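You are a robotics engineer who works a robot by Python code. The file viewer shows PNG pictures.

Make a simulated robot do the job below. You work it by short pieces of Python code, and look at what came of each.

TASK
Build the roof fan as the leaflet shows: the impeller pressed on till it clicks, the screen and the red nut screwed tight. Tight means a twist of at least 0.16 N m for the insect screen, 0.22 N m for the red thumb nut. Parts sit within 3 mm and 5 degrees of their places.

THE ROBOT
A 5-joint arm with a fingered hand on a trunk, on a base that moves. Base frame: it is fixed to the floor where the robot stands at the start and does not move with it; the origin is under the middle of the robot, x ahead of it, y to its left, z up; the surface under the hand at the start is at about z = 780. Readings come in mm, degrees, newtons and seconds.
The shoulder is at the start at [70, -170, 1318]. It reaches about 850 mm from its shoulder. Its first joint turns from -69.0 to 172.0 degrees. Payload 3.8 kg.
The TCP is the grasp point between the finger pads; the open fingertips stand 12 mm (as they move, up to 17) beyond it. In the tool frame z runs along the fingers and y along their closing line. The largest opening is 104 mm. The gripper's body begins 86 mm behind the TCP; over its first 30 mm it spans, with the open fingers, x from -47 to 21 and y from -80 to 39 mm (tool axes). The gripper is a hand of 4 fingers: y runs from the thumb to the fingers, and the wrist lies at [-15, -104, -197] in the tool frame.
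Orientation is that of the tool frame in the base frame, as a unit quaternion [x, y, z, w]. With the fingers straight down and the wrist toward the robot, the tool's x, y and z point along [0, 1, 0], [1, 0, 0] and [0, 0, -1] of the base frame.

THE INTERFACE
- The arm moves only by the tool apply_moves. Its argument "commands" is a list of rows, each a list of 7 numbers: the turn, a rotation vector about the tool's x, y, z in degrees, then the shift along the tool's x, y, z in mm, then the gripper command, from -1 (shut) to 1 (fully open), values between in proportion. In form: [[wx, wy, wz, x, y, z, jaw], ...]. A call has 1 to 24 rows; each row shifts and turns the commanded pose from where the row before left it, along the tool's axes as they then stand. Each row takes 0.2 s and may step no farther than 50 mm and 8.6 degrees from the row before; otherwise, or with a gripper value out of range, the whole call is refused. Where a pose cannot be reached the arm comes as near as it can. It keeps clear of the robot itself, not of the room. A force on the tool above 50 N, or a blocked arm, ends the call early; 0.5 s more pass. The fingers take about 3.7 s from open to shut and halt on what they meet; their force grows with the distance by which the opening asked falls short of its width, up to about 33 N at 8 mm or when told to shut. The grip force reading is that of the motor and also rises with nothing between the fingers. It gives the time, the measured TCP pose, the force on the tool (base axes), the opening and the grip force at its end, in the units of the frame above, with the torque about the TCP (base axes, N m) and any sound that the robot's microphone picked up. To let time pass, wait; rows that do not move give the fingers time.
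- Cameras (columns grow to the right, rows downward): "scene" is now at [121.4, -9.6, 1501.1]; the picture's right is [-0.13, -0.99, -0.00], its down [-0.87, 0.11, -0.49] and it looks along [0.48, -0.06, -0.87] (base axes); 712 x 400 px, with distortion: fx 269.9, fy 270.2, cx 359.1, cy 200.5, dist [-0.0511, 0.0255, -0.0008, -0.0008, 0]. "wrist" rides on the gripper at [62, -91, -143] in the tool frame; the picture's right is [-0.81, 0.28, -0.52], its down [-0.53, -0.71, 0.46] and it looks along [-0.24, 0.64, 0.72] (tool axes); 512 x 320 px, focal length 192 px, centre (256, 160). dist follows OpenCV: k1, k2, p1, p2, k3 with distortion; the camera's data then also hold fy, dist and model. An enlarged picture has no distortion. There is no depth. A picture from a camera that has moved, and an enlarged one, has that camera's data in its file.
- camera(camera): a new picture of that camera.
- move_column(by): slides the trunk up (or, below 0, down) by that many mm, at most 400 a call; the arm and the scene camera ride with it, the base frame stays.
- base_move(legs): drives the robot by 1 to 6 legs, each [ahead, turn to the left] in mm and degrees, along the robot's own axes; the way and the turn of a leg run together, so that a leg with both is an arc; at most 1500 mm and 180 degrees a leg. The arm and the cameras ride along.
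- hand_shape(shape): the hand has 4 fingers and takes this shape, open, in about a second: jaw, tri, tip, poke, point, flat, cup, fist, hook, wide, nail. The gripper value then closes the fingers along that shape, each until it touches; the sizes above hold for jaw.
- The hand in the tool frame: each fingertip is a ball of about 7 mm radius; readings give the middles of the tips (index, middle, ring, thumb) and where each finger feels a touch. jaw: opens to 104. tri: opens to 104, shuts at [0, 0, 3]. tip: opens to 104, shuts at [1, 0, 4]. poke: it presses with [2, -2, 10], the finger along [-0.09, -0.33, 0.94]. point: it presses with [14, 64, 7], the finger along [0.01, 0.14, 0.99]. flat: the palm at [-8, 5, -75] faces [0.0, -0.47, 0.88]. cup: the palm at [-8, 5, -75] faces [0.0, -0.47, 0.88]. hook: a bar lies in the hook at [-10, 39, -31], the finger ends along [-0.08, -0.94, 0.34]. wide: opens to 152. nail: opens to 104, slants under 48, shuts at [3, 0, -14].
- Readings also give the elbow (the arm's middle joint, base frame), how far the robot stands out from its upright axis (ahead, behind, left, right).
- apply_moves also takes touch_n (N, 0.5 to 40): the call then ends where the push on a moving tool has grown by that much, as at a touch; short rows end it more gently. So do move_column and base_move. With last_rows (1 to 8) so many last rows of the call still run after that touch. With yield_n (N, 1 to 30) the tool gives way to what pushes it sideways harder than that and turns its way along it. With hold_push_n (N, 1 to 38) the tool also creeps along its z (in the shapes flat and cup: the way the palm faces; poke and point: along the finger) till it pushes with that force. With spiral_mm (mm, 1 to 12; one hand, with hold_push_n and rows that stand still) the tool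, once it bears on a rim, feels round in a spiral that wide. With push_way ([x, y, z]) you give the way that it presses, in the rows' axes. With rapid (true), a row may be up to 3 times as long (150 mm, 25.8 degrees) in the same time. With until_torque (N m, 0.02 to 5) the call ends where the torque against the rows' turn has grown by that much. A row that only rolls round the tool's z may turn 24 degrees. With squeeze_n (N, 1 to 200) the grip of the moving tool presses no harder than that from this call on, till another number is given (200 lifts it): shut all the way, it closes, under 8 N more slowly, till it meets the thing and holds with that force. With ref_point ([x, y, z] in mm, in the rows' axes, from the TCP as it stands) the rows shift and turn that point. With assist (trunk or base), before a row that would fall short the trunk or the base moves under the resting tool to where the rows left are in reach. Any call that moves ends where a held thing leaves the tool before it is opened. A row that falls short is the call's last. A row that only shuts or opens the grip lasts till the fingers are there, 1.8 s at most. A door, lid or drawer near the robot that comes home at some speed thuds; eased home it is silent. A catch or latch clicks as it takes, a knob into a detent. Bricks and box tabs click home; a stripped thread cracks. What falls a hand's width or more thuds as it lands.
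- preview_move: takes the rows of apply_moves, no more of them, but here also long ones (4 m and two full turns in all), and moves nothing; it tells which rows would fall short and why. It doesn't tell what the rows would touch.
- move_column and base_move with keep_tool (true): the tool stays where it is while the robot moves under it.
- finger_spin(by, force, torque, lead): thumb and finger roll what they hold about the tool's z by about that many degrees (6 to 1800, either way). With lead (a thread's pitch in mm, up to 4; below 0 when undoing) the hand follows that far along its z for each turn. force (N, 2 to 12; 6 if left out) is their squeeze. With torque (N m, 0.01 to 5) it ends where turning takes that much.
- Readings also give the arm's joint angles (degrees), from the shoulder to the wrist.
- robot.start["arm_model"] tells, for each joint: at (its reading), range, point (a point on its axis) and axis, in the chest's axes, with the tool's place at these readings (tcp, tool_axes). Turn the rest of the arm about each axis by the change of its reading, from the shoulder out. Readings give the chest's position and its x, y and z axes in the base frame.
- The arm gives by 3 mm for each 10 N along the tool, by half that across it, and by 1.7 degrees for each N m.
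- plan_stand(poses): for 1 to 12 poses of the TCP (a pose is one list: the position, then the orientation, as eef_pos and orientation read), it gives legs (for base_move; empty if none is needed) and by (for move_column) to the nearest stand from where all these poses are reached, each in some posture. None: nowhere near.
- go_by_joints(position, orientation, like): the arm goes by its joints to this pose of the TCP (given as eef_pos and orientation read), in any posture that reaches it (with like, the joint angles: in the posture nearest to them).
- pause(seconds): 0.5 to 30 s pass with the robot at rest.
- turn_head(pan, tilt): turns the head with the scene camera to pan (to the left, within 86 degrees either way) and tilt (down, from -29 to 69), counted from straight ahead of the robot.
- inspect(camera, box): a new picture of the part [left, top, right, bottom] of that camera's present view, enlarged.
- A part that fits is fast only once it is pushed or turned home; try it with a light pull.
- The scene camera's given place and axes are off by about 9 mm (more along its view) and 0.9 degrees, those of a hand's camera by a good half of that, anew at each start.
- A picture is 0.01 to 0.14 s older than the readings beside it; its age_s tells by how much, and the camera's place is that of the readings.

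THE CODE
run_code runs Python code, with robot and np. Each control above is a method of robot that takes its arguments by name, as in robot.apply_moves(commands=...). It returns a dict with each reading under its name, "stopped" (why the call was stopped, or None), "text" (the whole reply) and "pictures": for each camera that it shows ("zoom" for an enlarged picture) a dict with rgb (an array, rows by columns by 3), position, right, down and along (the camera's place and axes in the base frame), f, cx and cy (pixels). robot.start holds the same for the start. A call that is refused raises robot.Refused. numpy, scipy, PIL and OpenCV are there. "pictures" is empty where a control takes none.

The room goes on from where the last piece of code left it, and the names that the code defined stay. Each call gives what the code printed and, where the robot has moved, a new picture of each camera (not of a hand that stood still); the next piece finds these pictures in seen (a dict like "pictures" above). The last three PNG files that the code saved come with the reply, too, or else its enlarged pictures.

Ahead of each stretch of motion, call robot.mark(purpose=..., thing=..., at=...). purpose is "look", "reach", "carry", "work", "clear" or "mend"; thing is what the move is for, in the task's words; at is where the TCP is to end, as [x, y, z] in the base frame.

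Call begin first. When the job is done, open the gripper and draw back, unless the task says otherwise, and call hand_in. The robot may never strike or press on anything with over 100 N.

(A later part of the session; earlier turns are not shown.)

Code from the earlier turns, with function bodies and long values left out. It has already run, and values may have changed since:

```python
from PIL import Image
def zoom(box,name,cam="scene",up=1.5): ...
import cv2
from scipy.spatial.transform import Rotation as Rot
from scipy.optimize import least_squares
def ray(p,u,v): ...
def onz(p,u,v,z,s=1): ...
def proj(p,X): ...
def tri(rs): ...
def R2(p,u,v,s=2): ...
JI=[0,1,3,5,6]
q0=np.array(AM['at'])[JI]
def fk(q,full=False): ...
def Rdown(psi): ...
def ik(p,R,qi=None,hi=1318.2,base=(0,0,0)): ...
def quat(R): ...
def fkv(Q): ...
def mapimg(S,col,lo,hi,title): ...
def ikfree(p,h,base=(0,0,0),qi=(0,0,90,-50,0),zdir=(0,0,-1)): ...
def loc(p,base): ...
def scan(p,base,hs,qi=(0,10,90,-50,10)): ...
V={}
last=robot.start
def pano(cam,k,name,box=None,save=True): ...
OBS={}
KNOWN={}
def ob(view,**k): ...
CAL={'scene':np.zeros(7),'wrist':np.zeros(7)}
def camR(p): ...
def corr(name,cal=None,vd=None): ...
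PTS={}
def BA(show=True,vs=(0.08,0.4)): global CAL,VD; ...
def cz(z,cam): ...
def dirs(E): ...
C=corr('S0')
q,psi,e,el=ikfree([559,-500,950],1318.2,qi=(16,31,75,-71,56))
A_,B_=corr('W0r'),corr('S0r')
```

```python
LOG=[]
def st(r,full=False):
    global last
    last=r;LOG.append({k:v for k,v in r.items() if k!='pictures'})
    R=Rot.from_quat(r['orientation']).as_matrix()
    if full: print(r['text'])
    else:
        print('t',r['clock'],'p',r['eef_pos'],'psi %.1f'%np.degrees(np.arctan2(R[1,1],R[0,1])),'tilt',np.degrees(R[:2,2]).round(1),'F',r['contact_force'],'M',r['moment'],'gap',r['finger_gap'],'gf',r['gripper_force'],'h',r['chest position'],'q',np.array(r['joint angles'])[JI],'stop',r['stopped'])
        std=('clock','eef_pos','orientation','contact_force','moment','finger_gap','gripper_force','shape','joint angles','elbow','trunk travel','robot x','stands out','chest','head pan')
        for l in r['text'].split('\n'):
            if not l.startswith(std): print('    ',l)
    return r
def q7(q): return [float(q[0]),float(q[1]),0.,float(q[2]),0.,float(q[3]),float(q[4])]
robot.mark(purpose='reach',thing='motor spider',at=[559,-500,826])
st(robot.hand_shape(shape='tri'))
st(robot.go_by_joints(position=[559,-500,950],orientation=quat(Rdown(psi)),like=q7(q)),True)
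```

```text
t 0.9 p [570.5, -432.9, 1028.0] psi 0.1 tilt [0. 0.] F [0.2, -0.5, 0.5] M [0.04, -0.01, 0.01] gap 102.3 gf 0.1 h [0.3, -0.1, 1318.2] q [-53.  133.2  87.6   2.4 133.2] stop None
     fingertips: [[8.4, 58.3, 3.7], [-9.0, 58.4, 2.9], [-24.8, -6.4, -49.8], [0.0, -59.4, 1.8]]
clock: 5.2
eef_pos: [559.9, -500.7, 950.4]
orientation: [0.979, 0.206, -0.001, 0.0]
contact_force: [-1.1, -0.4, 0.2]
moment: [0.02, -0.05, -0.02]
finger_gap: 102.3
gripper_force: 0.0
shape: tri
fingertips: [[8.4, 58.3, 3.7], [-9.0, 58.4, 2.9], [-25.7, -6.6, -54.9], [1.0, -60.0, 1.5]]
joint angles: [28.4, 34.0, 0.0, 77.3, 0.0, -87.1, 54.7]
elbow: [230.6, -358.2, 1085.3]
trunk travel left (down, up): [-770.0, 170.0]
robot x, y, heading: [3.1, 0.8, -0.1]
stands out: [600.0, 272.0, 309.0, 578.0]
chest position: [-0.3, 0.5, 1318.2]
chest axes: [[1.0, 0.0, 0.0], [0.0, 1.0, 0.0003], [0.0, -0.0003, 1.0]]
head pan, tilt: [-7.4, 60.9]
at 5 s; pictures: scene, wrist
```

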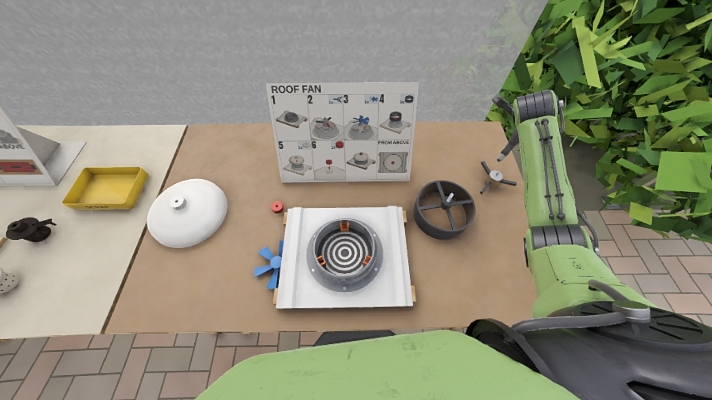

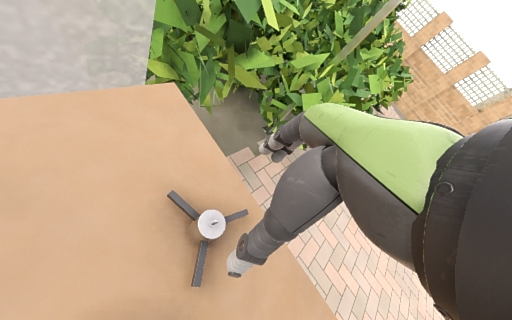

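```python
pano('wrist',5,'W1',[140,70,340,320]);pano('scene',6,'S1',[465,90,560,205]);
```

```text
at 5 s; pictures: W1.png, S1.png
```

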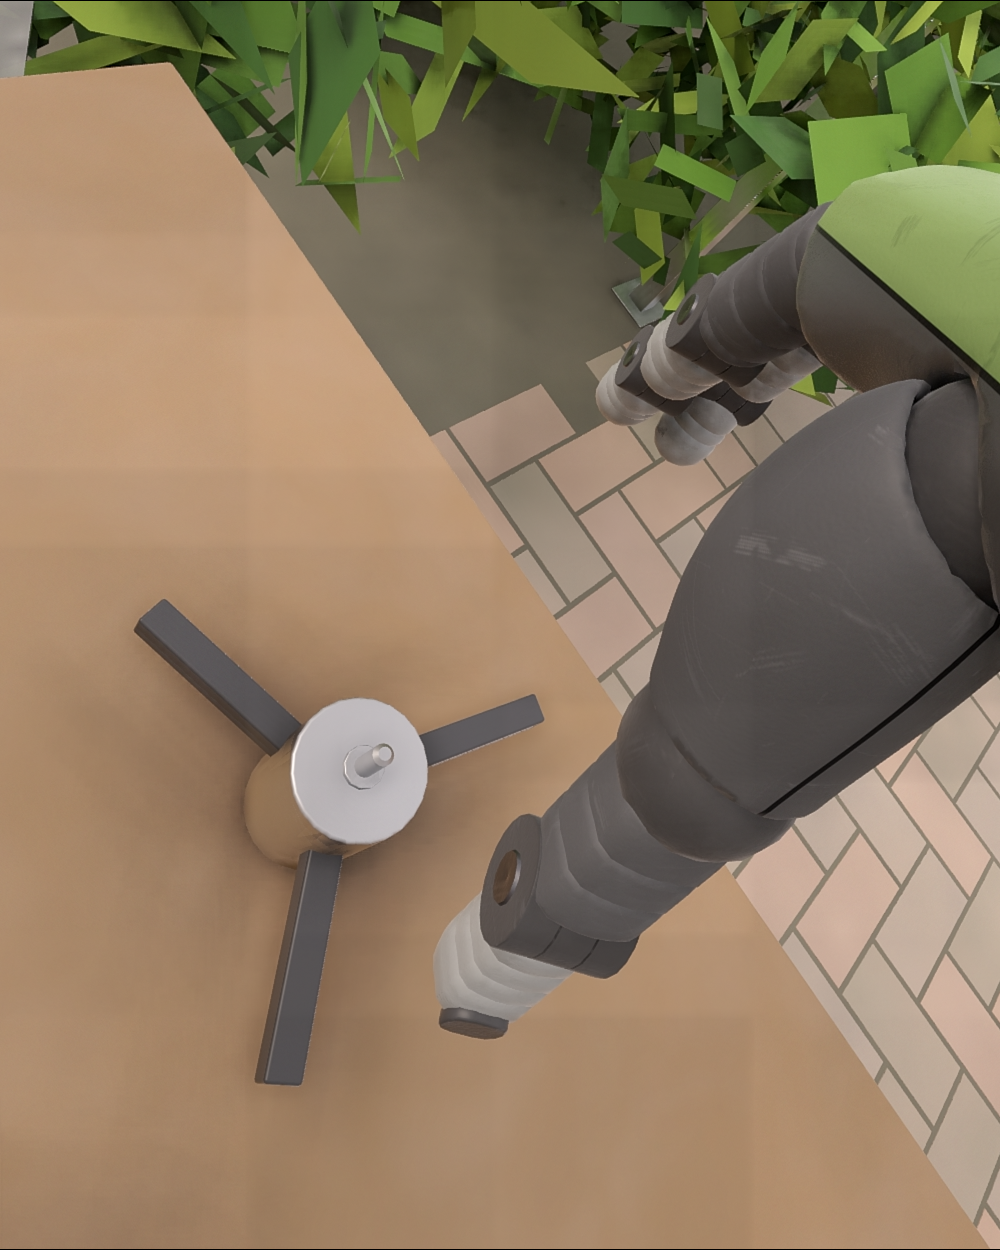

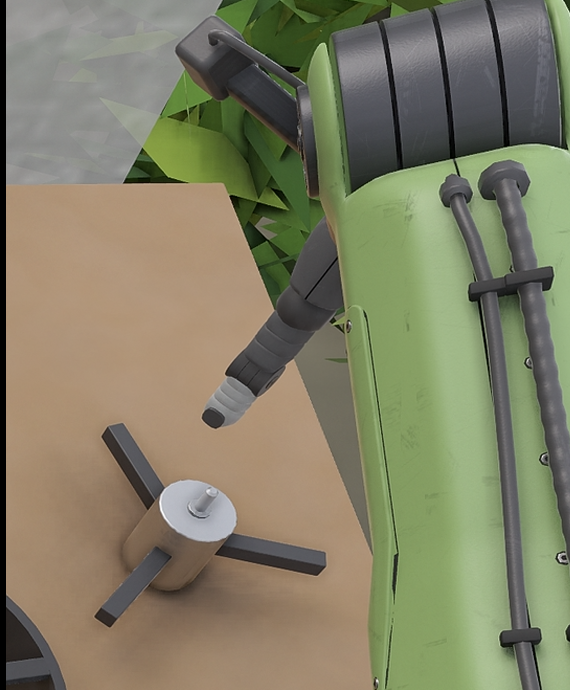

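```python
ob('W1',arm1=(153,609),arm2=(284,1083),arm3=(539,707),mtop=(360,770),shaft=(384,753),tabBR=(172,63),br1=(541,384),br2=(586,362),br3=(577,433),br4=(486,483),leaf1=(360,231),metal=(612,289))
ob('S1',arm1=(114,424),arm2=(104,614),arm3=(327,557),mtop=(198,510),shaft=(212,492),tabBR=(223,183),th1=(222,410))
ob('S0',tabBR=(1813,227))
ob('S0r',tabBR=(97,362),br1=(308,634),br2=(360,633),br3=(327,676),br4=(231,677),leaf1=(177,476),metal=(414,590),mtop=(84,524))
ob('W0r',br1=(160,710),br2=(196,735),metal=(252,716))
Rt=Rot.from_quat(last['orientation']).as_matrix()
KNOWN['th1']=(np.array(last['eef_pos'])+Rt@last['fingertips'][3],2.5)
for n in('br1','br2','br3','br4'): KNOWN[n]=(np.array([np.nan,np.nan,0]),5)
KNOWN['tabBR']=(np.array([np.nan,np.nan,780]),5)
BA()
print(dirs([PTS[n] for n in('arm1','arm2','arm3')]))
c=corr('W1');zt=PTS['mtop'][2];print('dia',np.linalg.norm(onz(c,291,770,zt)-onz(c,428,770,zt)),np.linalg.norm(onz(c,360,698,zt)-onz(c,360,844,zt)))
for i in range(4): print(proj(c,np.array(last['eef_pos'])+Rt@last['fingertips'][i]))
```

```text
scene [  0.94  -0.05  -0.75  -0.78  -7.96 -11.    -0.14] sd [0.18 0.22 0.34 4.43 3.65 6.04 0.29]
wrist [ 0.13  0.13  0.09 -1.01  1.43 -1.23  0.13] sd [0.22 0.21 0.29 1.3  1.32 2.27 0.26]
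S0 16 med 0.48 [ 0.   -0.   -0.03  0.02 -0.02 -0.01] []
S0r 8 med 0.44 [ 0.    0.    0.01 -0.02 -0.02 -0.03] []
S1 7 med 0.8 [ 0.    0.    0.01 -0.    0.01  0.03] [('arm2', 4.1)]
W0 13 med 0.46 [ 0.02  0.03 -0.02  0.1  -0.09 -0.01] []
W0r 3 med 0.95 [-0.01 -0.01  0.01 -0.01  0.01  0.  ] []
W1 12 med 0.47 [-0.01 -0.01  0.01 -0.1   0.09 -0.  ] []
  leafBR [ 595.9 -235.1  786.9] [1.8 1.9 2.7]
  leafBRi [ 601.3 -226.7  791.4] [1.9 2.  2.9]
  leafTRi [ 729.6 -238.4 1019.4] [2.5 2.4 2.1]
  leafMRi [ 665.2 -232.9  907.2] [2.1 2.2 2.3]
  leafX [ 674.6 -133.7  906.2] [2.6 2.9 2.4]
  red [ 632.8 -179.8  842.3] [2.2 2.4 2.6]
  stud [ 466.6 -304.9  898.5] [1.4 1.4 2.1]
  spkA [ 545.8 -302.1  844.6] [1.3 1.4 2.4]
  spkB [ 470.  -384.7  844.1] [1.1 1.1 2.4]
  arm1 [ 631.9 -490.3  809.1] [1.3 1.2 2.3]
  arm2 [ 513.1 -444.2  809.3] [0.9 0.9 2.2]
  arm3 [ 532.9 -569.   811.3] [1.2 1.3 2.1]
  mtop [ 559.1 -500.7  828.7] [1. 1. 2.]
  th0 [ 509.8 -434.5 1026.6] [1.6 1.7 1.9]
  ix0 [ 628.8 -427.6 1025.3] [1.9 1.6 1.9]
  shaft [ 559.5 -502.1  843.3] [1.  1.1 2.1]
  tabBR [ 836.4 -650.2  776.6] [4.7 4.5 4.4]
  br1 [  756.7 -1461.6     0.1] [6.9 7.  4.6]
  br2 [  745.4 -1573.8     0.7] [7.6 7.7 4.6]
  br3 [  659.3 -1451.9     1. ] [6.8 6.8 4.6]
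  br4 [  679.  -1249.9     0.7] [5.6 5.7 4.6]
  leaf1 [  920.3 -1019.3   389.6] [ 7.4 10.7 11.3]
  metal [  829.9 -1740.9     9.1] [ 9.4 15.3 12.2]
  th1 [ 534.4 -446.5  948.2] [1.5 1.6 1.9]
(array([ 559.27, -501.17,  809.89]), [(8.5, 73.4), (129.1, 73.3), (-111.3, 72.8)])
dia 39.41242637394928 39.20625651246706
[[620.53 396.42]]
[[683.32 435.66]]
[[917.29 622.73]]
[[471.71 963.  ]]
at 5 s; pictures: none, as the robot has not moved
```

```python
def cur(): return np.array(last['eef_pos'],float),Rot.from_quat(last['orientation']).as_matrix()
def jw(g): return float(np.clip(2*g/104-1,-1,1))
print(robot.preview_move(commands=[[0,0,0,0,0,10,0.2]]*12)['text'])
print(robot.preview_move(commands=[[0,0,2,0,0,0,0.2]]*8)['text'])
```

```text
would fall short: row 4, 8, 11 (row 4: the arm can't take that pose from this posture; short by 11.0 mm and 1.0 degrees; the last pose is in reach with the trunk moved by -100.0 mm; with assist the robot looks for a place from which the rows are in reach)
fingertips at the last pose, as now bent (base frame): [[589.0, -550.0, 827.0], [574.0, -558.0, 826.0], [533.0, -504.0, 885.0], [535.0, -445.0, 828.0]]
every row is in reach
fingertips at the last pose, as now bent (base frame): [[575.0, -556.0, 947.0], [558.0, -560.0, 946.0], [533.0, -496.0, 1005.0], [551.0, -441.0, 948.0]]
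at 5 s; pictures: scene, wrist
```

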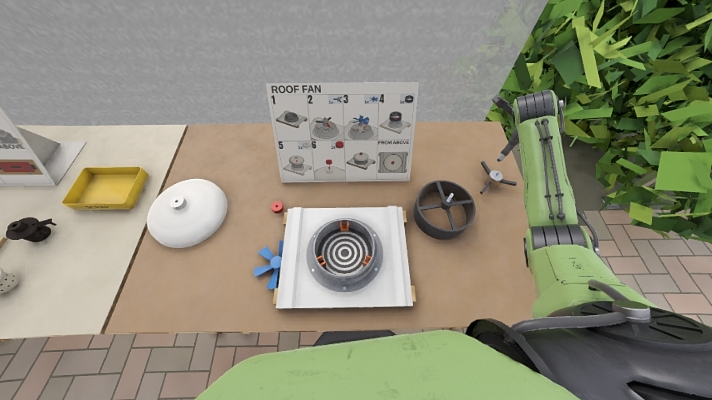

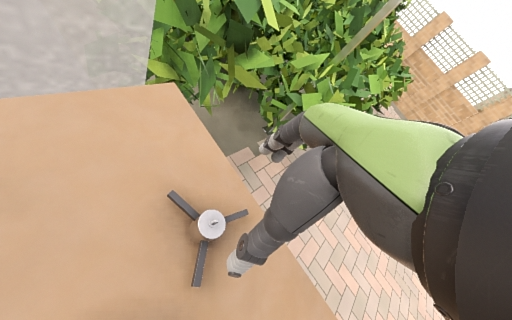

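```python
st(robot.move_column(by=-104))
def rows_to(targets,start=None):
    p,R=start if start is not None else cur();rows=[]
    for pt,Rt,g in targets:
        pt=np.array(pt,float)
        rows.append([*np.degrees(Rot.from_matrix(R.T@Rt).as_rotvec()),*(R.T@(pt-p)),g]);p,R=pt,Rt
    return [[float(x) for x in r] for r in rows]
def shift(d,n,g,hold=0,**kw):
    p,R=cur();v=R.T@np.array(d,float)/n
    return st(robot.apply_moves(commands=[[0,0,0,*map(float,v),g]]*n+[[0,0,0,0,0,0,g]]*hold,**kw))
p,R=cur()
shift([559.2-p[0],-501-p[1],836-p[2]],6,jw(58));
pano('wrist',5,'W2',[140,70,340,320]);
```

```text
t 7.0 p [558.2, -500.4, 847.6] psi -66.2 tilt [-0.1 -0.1] F [0.2, 0.0, 0.3] M [0.03, -0.01, -0.01] gap 102.3 gf 0.1 h [-1.5, -0.4, 1212.7] q [ 28.5  34.1  77.6 -87.3  54.7] stop None
     fingertips: [[8.4, 58.3, 3.7], [-9.0, 58.4, 2.9], [-25.7, -6.6, -54.9], [1.0, -60.0, 1.5]]
t 9.1 p [558.6, -500.4, 835.0] psi -66.1 tilt [0.1 0.2] F [0.4, -1.0, 0.0] M [0.0, -0.02, 0.01] gap 57.2 gf 0.0 h [-1.2, -0.6, 1212.7] q [ 28.1  33.6  75.9 -85.3  54.9] stop None
     fingertips: [[9.1, 36.2, 4.3], [-8.9, 36.5, 3.7], [-25.7, -6.6, -54.9], [0.3, -37.0, 2.6]]
     joints allow a turn about the tool's z of: [0.0, 0.0]
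at 9 s; pictures: scene, wrist, W2.png
```

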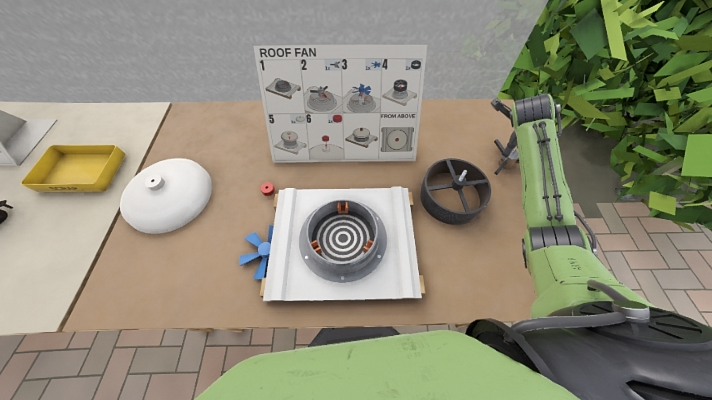

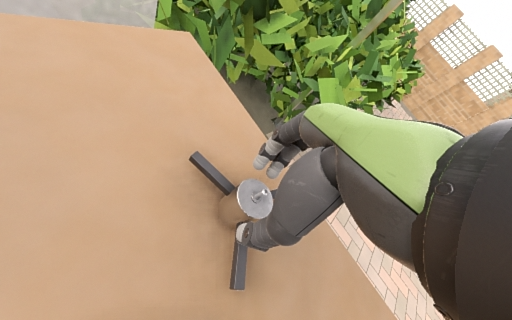

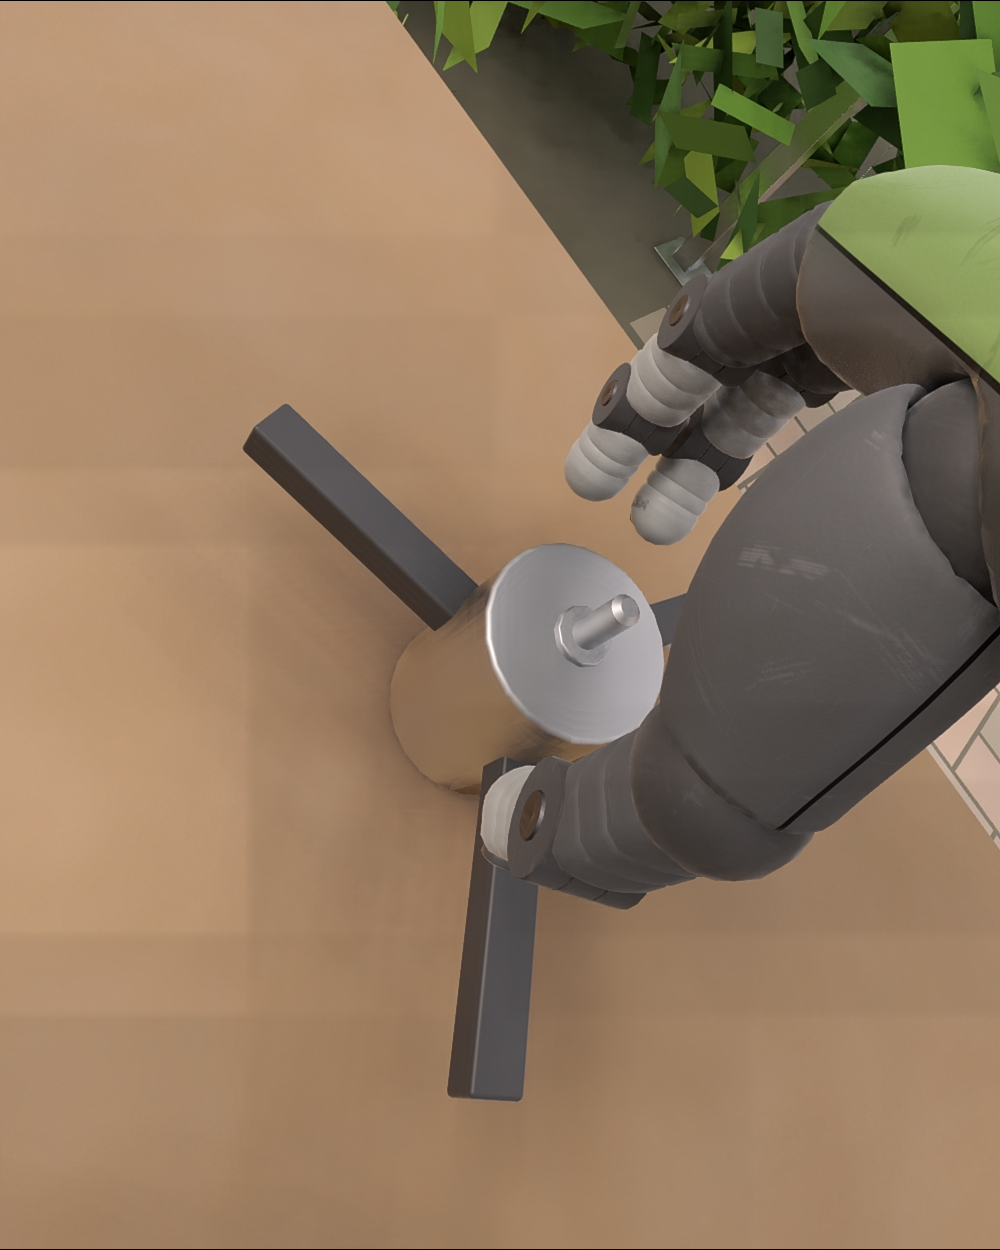

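```python
ob('W2',arm1=(273,415),arm2=(496,1099),mtop=(575,643),shaft=(625,609),metal=(653,247),br2=(629,322))
def tips(view,**k):
    p,R=cur()
    for n,uv in k.items():
        nm=n+view;OBS[nm]={view:uv};KNOWN[nm]=(p+R@last['fingertips'][{'ix':0,'mi':1,'th':3}[n]],1.3)
tips('W2',ix=(594,470),mi=(660,514))
BA(show=['arm1','arm2','arm3','mtop','shaft'],vs=(0.1,0.7))
c=corr('W2');zt=PTS['mtop'][2];m=PTS['mtop']
def circ(c,r,n=72): a=np.linspace(0,2*np.pi,n);return np.array(c)+np.c_[r*np.cos(a),r*np.sin(a),0*a]
def overlay(view,curves,name='ov.png',box=None,up=1):
    c=corr(view);im=c['rgb'].copy();x0=y0=0
    if box: im=im[box[1]:box[3],box[0]:box[2]];x0,y0=box[:2]
    im=cv2.resize(im,None,fx=up,fy=up,interpolation=cv2.INTER_CUBIC)
    cols=[(255,0,0),(0,200,0),(0,0,255),(255,0,255),(0,200,200),(255,160,0)]
    for i,X in enumerate(curves):
        for u in (proj(c,X)-[x0,y0])*up-0.5: cv2.circle(im,(int(round(u[0]*16)),int(round(u[1]*16))),20,cols[i%6],-1,cv2.LINE_AA,4)
    Image.fromarray(im).save(name)
print([np.linalg.norm(onz(c,u,v,zt)-m) for u,v in[(486,620),(558,544),(590,743),(664,665)]])
overlay('W2',[circ(m,19.5),circ([m[0],m[1],780],19.5),circ([m[0],m[1],774],19.5)],box=[350,500,750,850],up=2)
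```

```text
scene [  1.     0.    -0.61  -4.    -6.96 -14.76  -0.18] sd [0.17 0.22 0.32 4.03 3.28 4.95 0.29]
wrist [-0.01  0.17  0.16 -0.51  0.11 -3.31  0.2 ] sd [0.2  0.21 0.27 1.07 1.05 1.84 0.26]
S0 16 med 0.51 [ 0.   -0.   -0.04  0.04 -0.06 -0.05] []
S0r 8 med 0.47 [ 0.   -0.    0.02 -0.1  -0.01 -0.06] []
S1 7 med 0.63 [0.01 0.   0.01 0.03 0.   0.06] [('arm2', 4.1)]
W0 13 med 0.5 [ 0.02 -0.   -0.02 -0.09 -0.12 -0.09] []
W0r 3 med 0.88 [ 0.01 -0.03  0.02 -0.05  0.    0.03] []
W1 12 med 0.46 [ 0.02  0.01  0.02 -0.02  0.75  0.09] []
W2 8 med 0.24 [-0.04  0.03 -0.02  0.15 -0.64 -0.08] []
  arm1 [ 631.5 -490.3  809.9] [0.9 1.3 1.8]
  arm2 [ 512.3 -443.7  809.4] [0.8 1.  1.6]
  arm3 [ 532.  -569.3  811.2] [0.9 1.2 1.7]
  mtop [ 558.7 -500.8  827.7] [0.7 1.  1.5]
  shaft [ 558.9 -502.2  843.3] [0.7 1.1 1.5]
[np.float64(19.493032489641475), np.float64(20.129411315043136), np.float64(19.203427221807587), np.float64(20.375090384352387)]
at 9 s; pictures: ov.png
```

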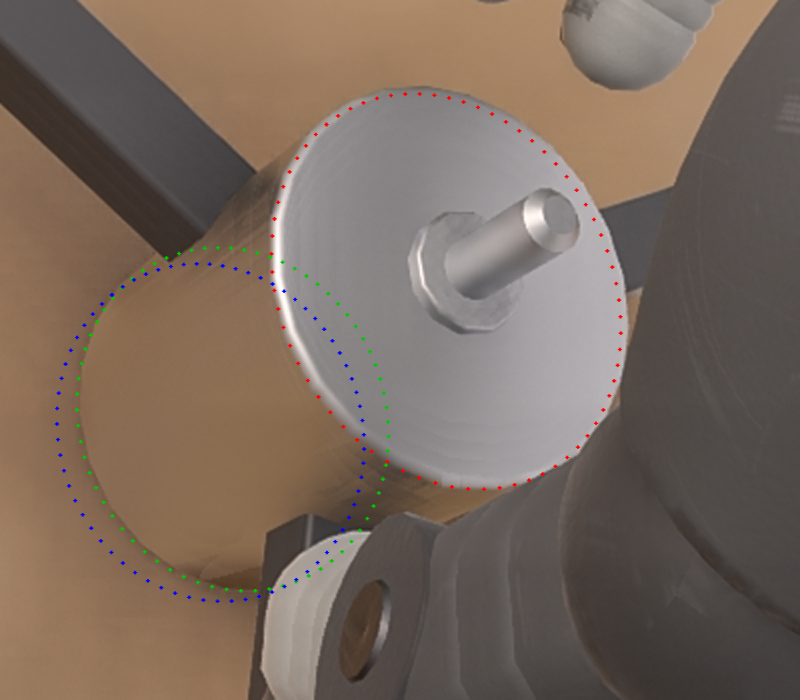

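```python
shift([0,0,-12],3,jw(52),touch_n=5)
st(robot.apply_moves(commands=[[0,0,0,0,0,0,-1]]*2,squeeze_n=22));
```

```text
t 10.4 p [559.3, -502.1, 822.3] psi -66.0 tilt [0.1 0.6] F [-0.7, 0.5, 0.4] M [-0.02, -0.05, 0.01] gap 51.7 gf 0.1 h [-1.2, -0.6, 1212.7] q [ 27.5  33.3  74.5 -83.3  55.3] stop None
     fingertips: [[8.8, 32.8, 3.8], [-9.2, 33.4, 3.3], [-25.7, -6.6, -54.9], [0.5, -35.0, 2.9]]
     joints allow a turn about the tool's z of: [0.0, 0.0]
t 12.4 p [559.2, -502.2, 822.3] psi -66.0 tilt [0.1 0.6] F [-0.3, -0.5, 0.6] M [0.0, -0.01, -0.01] gap 31.8 gf 15.5 h [-1.2, -0.6, 1212.7] q [ 27.5  33.3  74.5 -83.3  55.3] stop None
     mean force: [-0.07, -0.08, -0.06]
     fingertips: [[8.6, 20.4, 4.4], [-9.0, 21.5, 2.7], [-26.0, -6.8, -62.6], [-0.3, -27.1, 3.1]]
     touch: [[7.5, 16.8, 3.5], [-7.6, 17.3, 2.1], -, [-1.2, -20.7, 2.7]]
     joints allow a turn about the tool's z of: [0.0, 0.0]
at 12 s; pictures: scene, wrist
```

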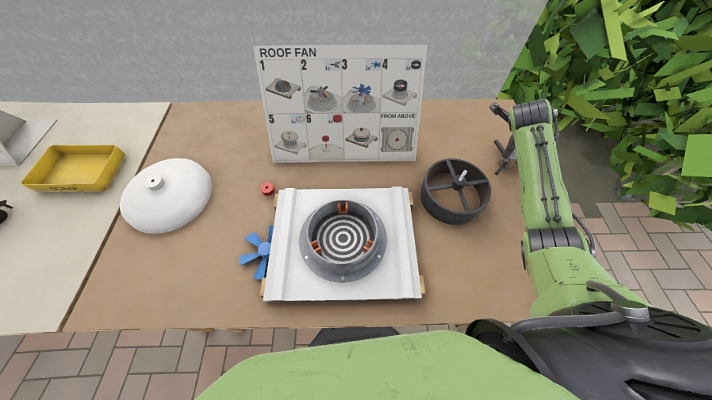

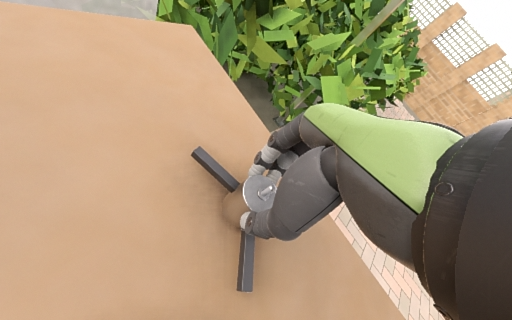

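```python
pano('scene',5,'S2',[110,35,500,310],save=False)
robot.mark(purpose='carry',thing='motor spider',at=[366,-5,865])
st(robot.move_column(by=150))
pano('wrist',5,'W3',[170,120,330,310]);
```

```text
t 14.8 p [561.0, -500.9, 972.1] psi -66.0 tilt [-0.   0.6] F [-0.5, -0.4, -1.9] M [0.0, 0.02, -0.02] gap 29.4 gf 21.8 h [-0.3, -1.1, 1363.3] q [ 27.5  33.3  74.6 -83.4  55.3] stop None
     fingertips: [[8.6, 20.4, 4.4], [-9.7, 22.0, 4.1], [-25.1, -4.0, -65.8], [0.8, -25.3, 2.9]]
     touch: [[5.7, 17.7, 4.1], [-8.7, 18.0, 4.1], -, [-1.4, -20.2, 3.2]]
at 15 s; pictures: scene, wrist, W3.png
```

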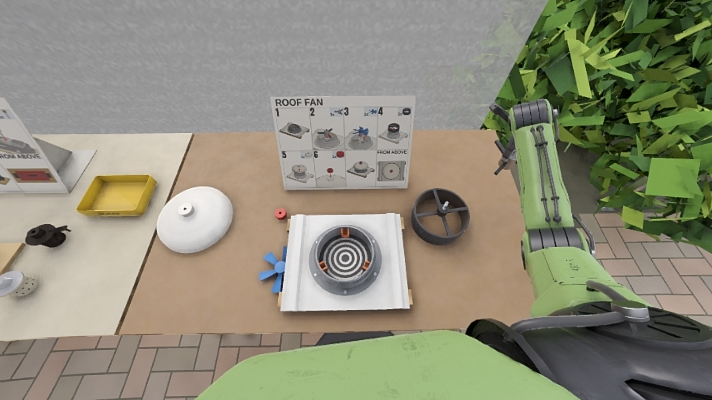

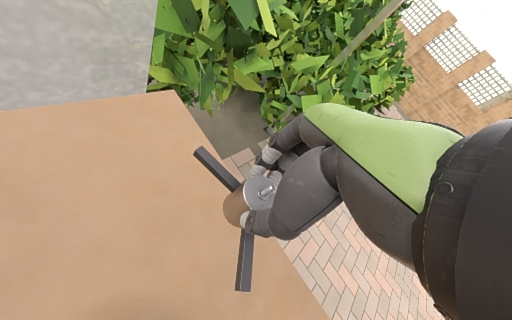

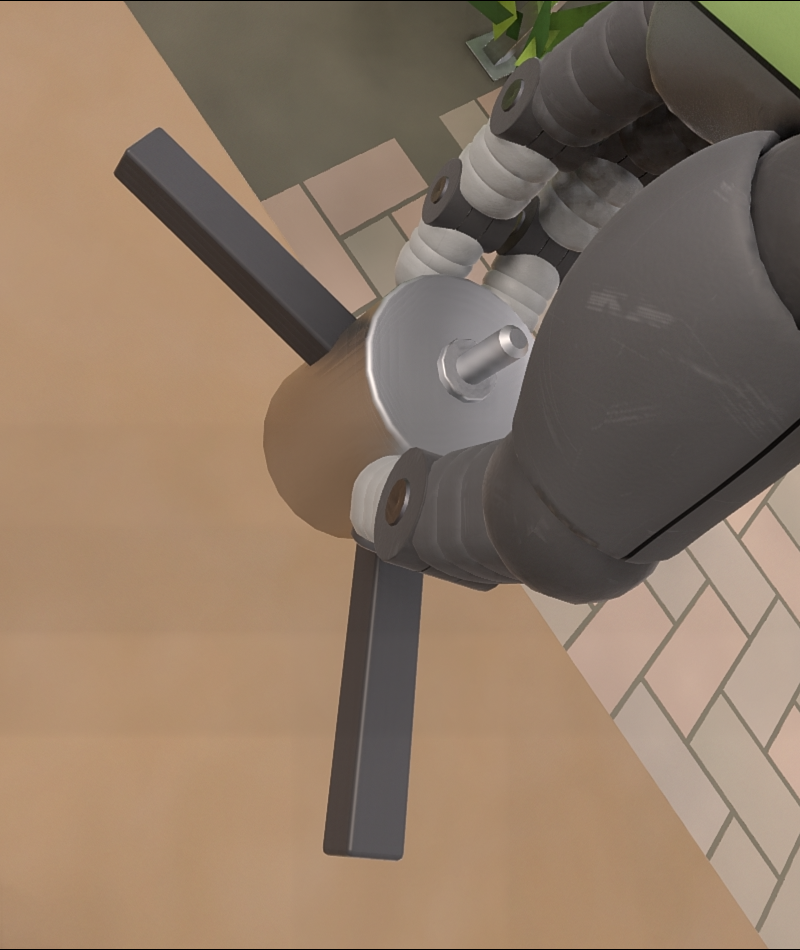

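```python
pano('scene',5,'S3',[150,85,480,320],save=False)
def toolcam(view):
    ws=[p for n,p in V.items() if p['cam']=='wrist' and 'eef' in p]
    Rm=Rot.from_matrix([Rot.from_quat(p['quat']).as_matrix().T@camR(p) for p in ws]).mean().as_matrix()
    tm=np.mean([Rot.from_quat(p['quat']).as_matrix().T@(p['position']-p['eef']) for p in ws],0)
    c=CAL['wrist'];Rn=Rm@Rot.from_rotvec(np.radians(c[:3])).as_matrix();p=V[view]
    return dict(position=tm+Rm@c[3:6],right=Rn[:,0],down=Rn[:,1],along=Rn[:,2],f=p['f']*(1+c[6]/100),cx=p['cx'],cy=p['cy'])
def inhand(view,Xw,uv,Rg,c0):
    # object points in world at grasp (about centre c0), tool rotation Rg -> centre in tool frame and extra turn
    tc=toolcam(view);Xl=(np.array(Xw)-c0)@Rg
    f=lambda x:(proj(tc,Rot.from_rotvec(np.radians(x[3:])).apply(Xl)+x[:3])-uv).ravel()
    s=least_squares(f,np.zeros(6));return s.x,s.fun
c2=corr('W2');m=PTS['mtop']
Xw=[onz(c2,273,415,810),onz(c2,496,1099,810),onz(c2,575,643,828),onz(c2,625,609,844),onz(c2,435,630,798)]
print(np.array(Xw))
x,res=inhand('W3',Xw,np.array([(143,139),(376,855),(462,375),(516,341),(311,364)]),Rdown(-66),m);print(x,res)
tc=toolcam('W3');cc=onz(tc,462,375,x[2]);print(cc)
for uv in[(143,139),(376,855)]:
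    e=onz(tc,*uv,x[2]+18)-cc;print(e,np.degrees(np.arctan2(e[0],e[1])))
def track(n,v0,v1,X=None,nrm=(0,0,1),half=14,search=14):
    c0,c1=corr(v0),corr(v1);X=PTS[n] if X is None else X;uv=np.array(OBS[n][v0],float);nrm=np.array(nrm,float)
    src=uv+np.array([[-20,-20],[20,-20],[20,20],[-20,20],[0,0]]);P=[]
    for s in src: o,d=ray(c0,*s);P.append(o+d*((X-o)@nrm)/(d@nrm))
    dst=proj(c1,np.array(P));c=dst[4]
    Hm=cv2.getPerspectiveTransform((src[:4]-0.5).astype(np.float32),(dst[:4]-c+half).astype(np.float32))
    T=cv2.warpPerspective(c0['rgb'],Hm,(2*half+1,2*half+1));x0,y0=(np.round(c)-half-search).astype(int);w=2*(half+search)+1
    if x0<0 or y0<0 or x0+w>c1['rgb'].shape[1] or y0+w>c1['rgb'].shape[0]: return None,0
    r=cv2.matchTemplate(c1['rgb'][y0:y0+w,x0:x0+w],T,cv2.TM_CCOEFF_NORMED);_,mx,_,(i,j)=cv2.minMaxLoc(r)
    if not(0<i<r.shape[1]-1 and 0<j<r.shape[0]-1): return None,0
    sp=lambda a,b,c_:0.5*(a-c_)/(a-2*b+c_)
    return (x0+i+sp(*r[j,i-1:i+2])+half+0.5,y0+j+sp(*r[j-1:j+2,i])+half+0.5),mx
def addpt(n,v0,uv,z): OBS[n]={v0:uv};PTS[n]=onz(corr(v0),*uv,z)
def trackall(names,v0,v1,thr=0.85,**k):
    out=[]
    for n in names:
        if v0 not in OBS[n]: continue
        uv,s=track(n,v0,v1,**k)
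        if s>thr: OBS[n][v1]=uv;out.append(n)
    print(v0,'->',v1,len(out),[n for n in out if n[0]!='_'])
FP=dict(rv1=((1180,971),824),rv2=((1022,1068),824),rv3=((864,977),824),shFL=((675,1172),820),shFR=((1367,1158),820),shBL=((737,668),820),shBR=((1311,660),820),nut=((681,655),798),cap=((166,631),848),leafBL=((704,535),785))
for n,(uv,z) in FP.items(): addpt(n,'S0',uv,z)
addpt('ring','S0',(1024,889),820)
for v in('S2','S3'):
    trackall(list(FP)+['stud','spkA','spkB','leafBR'],'S0',v);trackall(['ring'],'S0',v,half=40);trackall(['leafX','red','leafTRi','leafMRi'],'S0',v,nrm=(-0.87,0.09,0.5))
ob('W3',br1=(394,138),br2=(439,117),br3=(427,186),br4=(341,235),metal=(465,43))
KNOWN['mtop']=(np.array([np.nan,np.nan,828]),2)
BA(show=list(FP)+['ring','stud'],vs=(0.1,0.7))
```

```text
[[ 631.46 -490.49  810.  ]
 [ 512.53 -443.48  810.  ]
 [ 558.76 -499.94  828.  ]
 [ 559.02 -501.65  844.  ]
 [ 577.33 -495.63  798.  ]]
[-1.9  -1.33 -5.58 -0.87 -0.34  0.37] [ 1.5  -1.85  1.87  0.65 -2.18  1.87 -1.83 -0.39  0.55 -0.52]
[-1.9  -1.3  -5.58]
[70.51 20.47 18.  ] 73.81226114670112
[-17.78 -71.13  18.  ] -165.96398500684805
S0 -> S2 14 ['rv1', 'rv2', 'rv3', 'shFL', 'shFR', 'shBL', 'shBR', 'nut', 'cap', 'leafBL', 'stud', 'spkA', 'spkB', 'leafBR']
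S0 -> S2 1 ['ring']
S0 -> S2 2 ['red', 'leafTRi']
S0 -> S3 14 ['rv1', 'rv2', 'rv3', 'shFL', 'shFR', 'shBL', 'shBR', 'nut', 'cap', 'leafBL', 'stud', 'spkA', 'spkB', 'leafBR']
S0 -> S3 1 ['ring']
S0 -> S3 4 ['leafX', 'red', 'leafTRi', 'leafMRi']
scene [  1.01  -0.    -0.62  -4.2   -6.83 -15.3   -0.17] sd [0.16 0.21 0.31 3.65 3.02 4.02 0.28]
wrist [ 0.01  0.18  0.18 -0.6   0.11 -3.18  0.14] sd [0.2  0.2  0.26 1.02 1.04 1.73 0.26]
S0 27 med 0.1 [-0.    0.   -0.02  0.07 -0.08  0.06] []
S0r 8 med 0.45 [-0.01  0.    0.02 -0.08  0.01 -0.05] []
S1 7 med 0.65 [0.   0.01 0.02 0.03 0.03 0.07] [('arm2', 4.1)]
S2 17 med 0.08 [ 0.01 -0.01 -0.02 -0.05 -0.04 -0.04] []
S3 19 med 0.1 [ 0.01 -0.   -0.02 -0.01  0.   -0.08] []
W0 13 med 0.74 [ 0.01 -0.   -0.02 -0.11 -0.07 -0.07] [('spkB', 3.1)]
W0r 3 med 0.92 [ 0.01 -0.04  0.03 -0.06  0.01  0.03] []
W1 12 med 0.48 [-0.    0.    0.02  0.01  0.77  0.12] []
W2 8 med 0.29 [-0.07  0.03 -0.02  0.14 -0.65 -0.06] []
W3 5 med 0.52 [ 0.05  0.02  0.    0.   -0.06 -0.06] []
  stud [ 466.  -303.4  898.8] [1.3 1.1 1.6]
  rv1 [310.8 -76.2 820.4] [ 4.2  2.5 10.7]
  rv2 [271.8  10.1 819.4] [ 4.6  2.7 13.6]
  rv3 [326.9  87.4 820.7] [ 5.   3.1 10.5]
  shFL [243.8 183.2 813.5] [ 5.   4.4 11.2]
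  shFR [ 209.9 -154.1  814.7] [ 3.2  3.6 12.6]
  shBL [521.4 156.4 815.4] [5.9 3.4 7.7]
  shBR [ 487.1 -182.   815.7] [4.3 2.4 7.1]
  nut [543.7 194.1 799.1] [6.2 3.8 7.9]
  cap [559.7 467.3 855.8] [7.  5.9 6.7]
  leafBL [636.5 184.6 791.1] [6.8 3.8 7.8]
  ring [366.    0.5 816.3] [4.8 2.4 9.8]
at 15 s; pictures: 140_zoom.png, 141_zoom.png, 142_zoom.png
```

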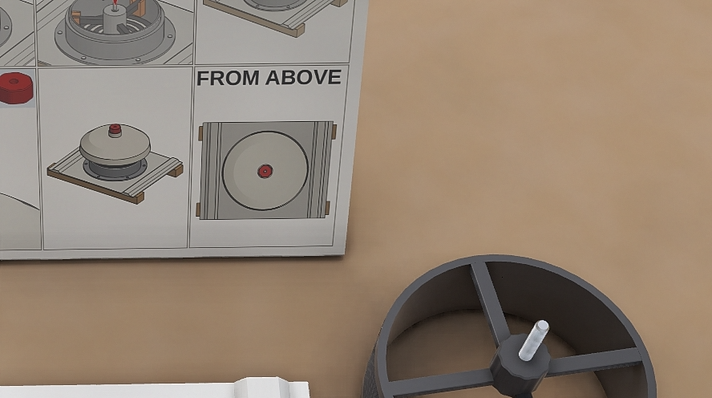

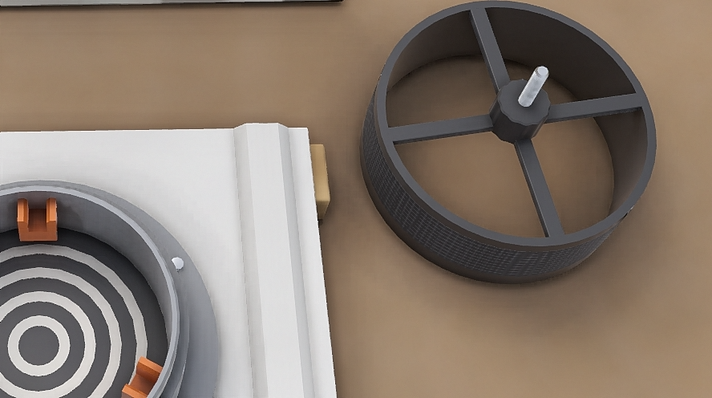

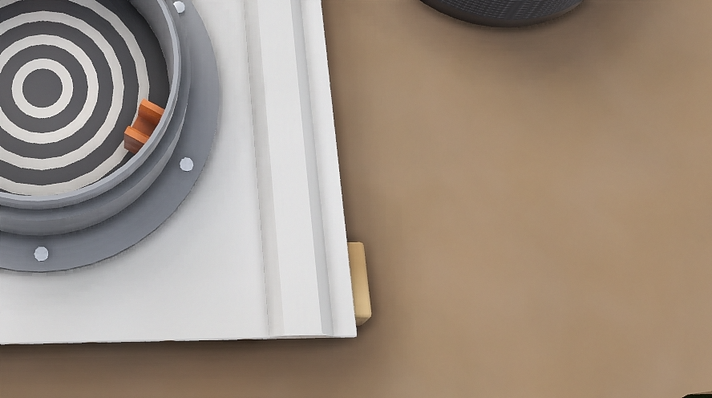

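```python
def basepose():
    c=last['chest position'];a=last['chest axes'][0];return (c[0],c[1],np.degrees(np.arctan2(a[1],a[0]))),c[2]
def qnow(): return np.array(last['joint angles'])[JI]
def curve(pts,step=35,rad=40,ease=True):
    pts=[np.array(p,float) for p in pts];D=[pts[0]]
    for i in range(1,len(pts)-1):
        a,b,c=pts[i-1],pts[i],pts[i+1];l1,l2=np.linalg.norm(b-a),np.linalg.norm(c-b)
        p0=b+(a-b)/l1*min(rad,l1/2);p1=b+(c-b)/l2*min(rad,l2/2)
        D+=[(1-t)**2*p0+2*t*(1-t)*b+t*t*p1 for t in np.linspace(0,1,12)]
    D=np.array(D+[pts[-1]]);s=np.r_[0,np.cumsum(np.linalg.norm(np.diff(D,axis=0),axis=1))]
    n=max(1,int(np.ceil(s[-1]/step)));w=np.ones(n)
    if ease and n>2: w=np.r_[0.4,0.75,np.ones(n-2),0.65,0.3]
    t=np.cumsum(w)/w.sum()*s[-1]
    return np.c_[[np.interp(t,s,D[:,k]) for k in range(3)]].T
def plan(way,g,step=35,rad=40,ease=True,verbose=True):
    p,R=cur();b,h=basepose();q=qnow();P=curve([p]+list(way),step,rad,ease);T=[]
    gs=np.linspace(g[0],g[1],len(P)) if isinstance(g,tuple) else [g]*len(P)
    for x,gg in zip(P,gs):
        q,psi,e,el=ikfree(x,h,b,q);T.append((x,Rdown(psi),gg))
        if verbose or e>0.3: print(x.round(1),q.round(),round(psi,1),'err',round(e,1),'elbow',el.round())
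        assert e<0.5
    return rows_to(T)
def go(rows,check=True,**kw):
    assert len(rows)<=24,len(rows)
    if check:
        t=robot.preview_move(commands=rows)['text']
        assert 'every row is in reach' in t,t
    return st(robot.apply_moves(commands=rows,**kw))
rows=plan([[430,-155,980]],-1)
go(rows)
st(robot.base_move(legs=[[0,68.7],[-171,0],[0,-28.4]]),True)
```

```text
[ 556.3 -488.4  972.4] [ 26.  33.  78. -84.  54.] -63.5 err 0.0 elbow [ 220. -354. 1119.]
[ 547.4 -465.1  972.9] [ 23.  32.  84. -87.  54.] -61.4 err 0.0 elbow [ 208. -350. 1109.]
[ 535.6 -433.9  973.6] [ 19.  31.  92. -89.  53.] -57.6 err 0.0 elbow [ 192. -343. 1096.]
[ 523.8 -402.7  974.3] [ 15.  29.  99. -91.  51.] -52.9 err 0.0 elbow [ 177. -335. 1085.]
[ 512.  -371.6  975.1] [ 12.  27. 105. -92.  48.] -47.4 err 0.0 elbow [ 163. -325. 1074.]
[ 500.2 -340.4  975.8] [ 10.  25. 110. -92.  43.] -41.3 err 0.0 elbow [ 150. -312. 1064.]
[ 488.4 -309.3  976.5] [  7.  22. 115. -92.  38.] -34.8 err 0.0 elbow [ 138. -297. 1054.]
[ 476.6 -278.1  977.2] [  5.  19. 120. -92.  32.] -28.0 err 0.0 elbow [ 126. -279. 1045.]
[ 464.8 -246.9  977.9] [  3.  15. 123. -92.  25.] -21.1 err 0.0 elbow [ 115. -257. 1037.]
[ 453.  -215.8  978.6] [  1.  10. 126. -92.  17.] -14.1 err 0.0 elbow [ 105. -231. 1030.]
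[ 441.2 -184.6  979.3] [ -1.   5. 129. -92.   9.] -6.9 err 0.0 elbow [  95. -201. 1025.]
[ 433.5 -164.3  979.8] [ -2.   2. 130. -92.   3.] -2.2 err 0.0 elbow [  89. -180. 1023.]
[ 430. -155.  980.] [ -2.  -0. 131. -92.  -0.] 0.0 err 0.0 elbow [  86. -170. 1023.]
t 18.5 p [427.7, -154.2, 981.4] psi 0.1 tilt [0.2 0. ] F [0.2, 0.1, -1.8] M [0.0, 0.01, -0.03] gap 28.9 gf 22.3 h [-0.6, -0.6, 1363.3] q [ -2.8  -0.1 131.6 -91.6  -0.2] stop None
     fingertips: [[8.6, 20.4, 4.4], [-9.7, 22.0, 4.1], [-25.1, -4.0, -65.8], [-0.8, -25.3, 3.4]]
     touch: [[6.1, 17.0, 4.1], [-8.8, 18.4, 4.0], -, [-2.4, -20.9, 3.5]]
     joints allow a turn about the tool's z of: [0.0, 0.0]
clock: 25.4
eef_pos: [354.5, 16.5, 980.0]
orientation: [0.403, 0.915, 0.002, -0.001]
contact_force: [-0.5, 0.3, -0.2]
moment: [-0.02, 0.02, -0.02]
finger_gap: 0.2
gripper_force: 22.0
shape: tri
fingertips: [[9.9, 1.4, 2.5], [-9.9, -6.0, -2.0], [-24.5, -6.2, -60.9], [1.6, 8.1, -1.9]]
joint angles: [-2.8, 0.1, 0.0, 131.8, 0.0, -91.8, 0.4]
elbow: [110.4, -231.1, 1020.9]
trunk travel left (down, up): [-816.0, 124.0]
robot x, y, heading: [-63.8, -160.6, 42.9]
stands out: [470.0, 272.0, 309.0, 309.0]
chest position: [-63.1, -159.9, 1363.4]
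chest axes: [[0.734, 0.6791, -0.0001], [-0.6791, 0.734, -0.0001], [0.0, 0.0002, 1.0]]
head pan, tilt: [-7.4, 60.9]
stopped in leg 3: the held thing left the tool; the commanded pose is now the measured one
at 25 s; pictures: scene, wrist
```

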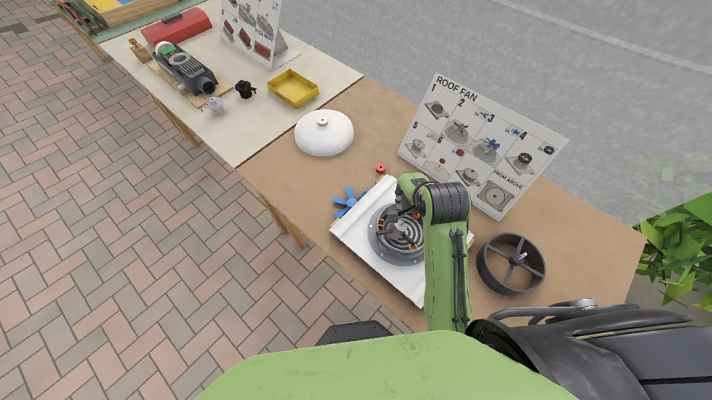

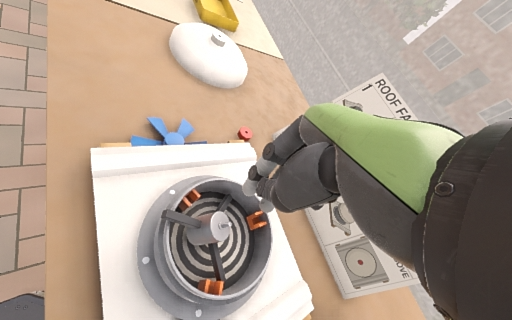

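```python
pano('wrist',5,'W4',[80,105,330,320]);pano('scene',5,'S4',[285,65,575,315]);
```

```text
at 25 s; pictures: W4.png, S4.png
```

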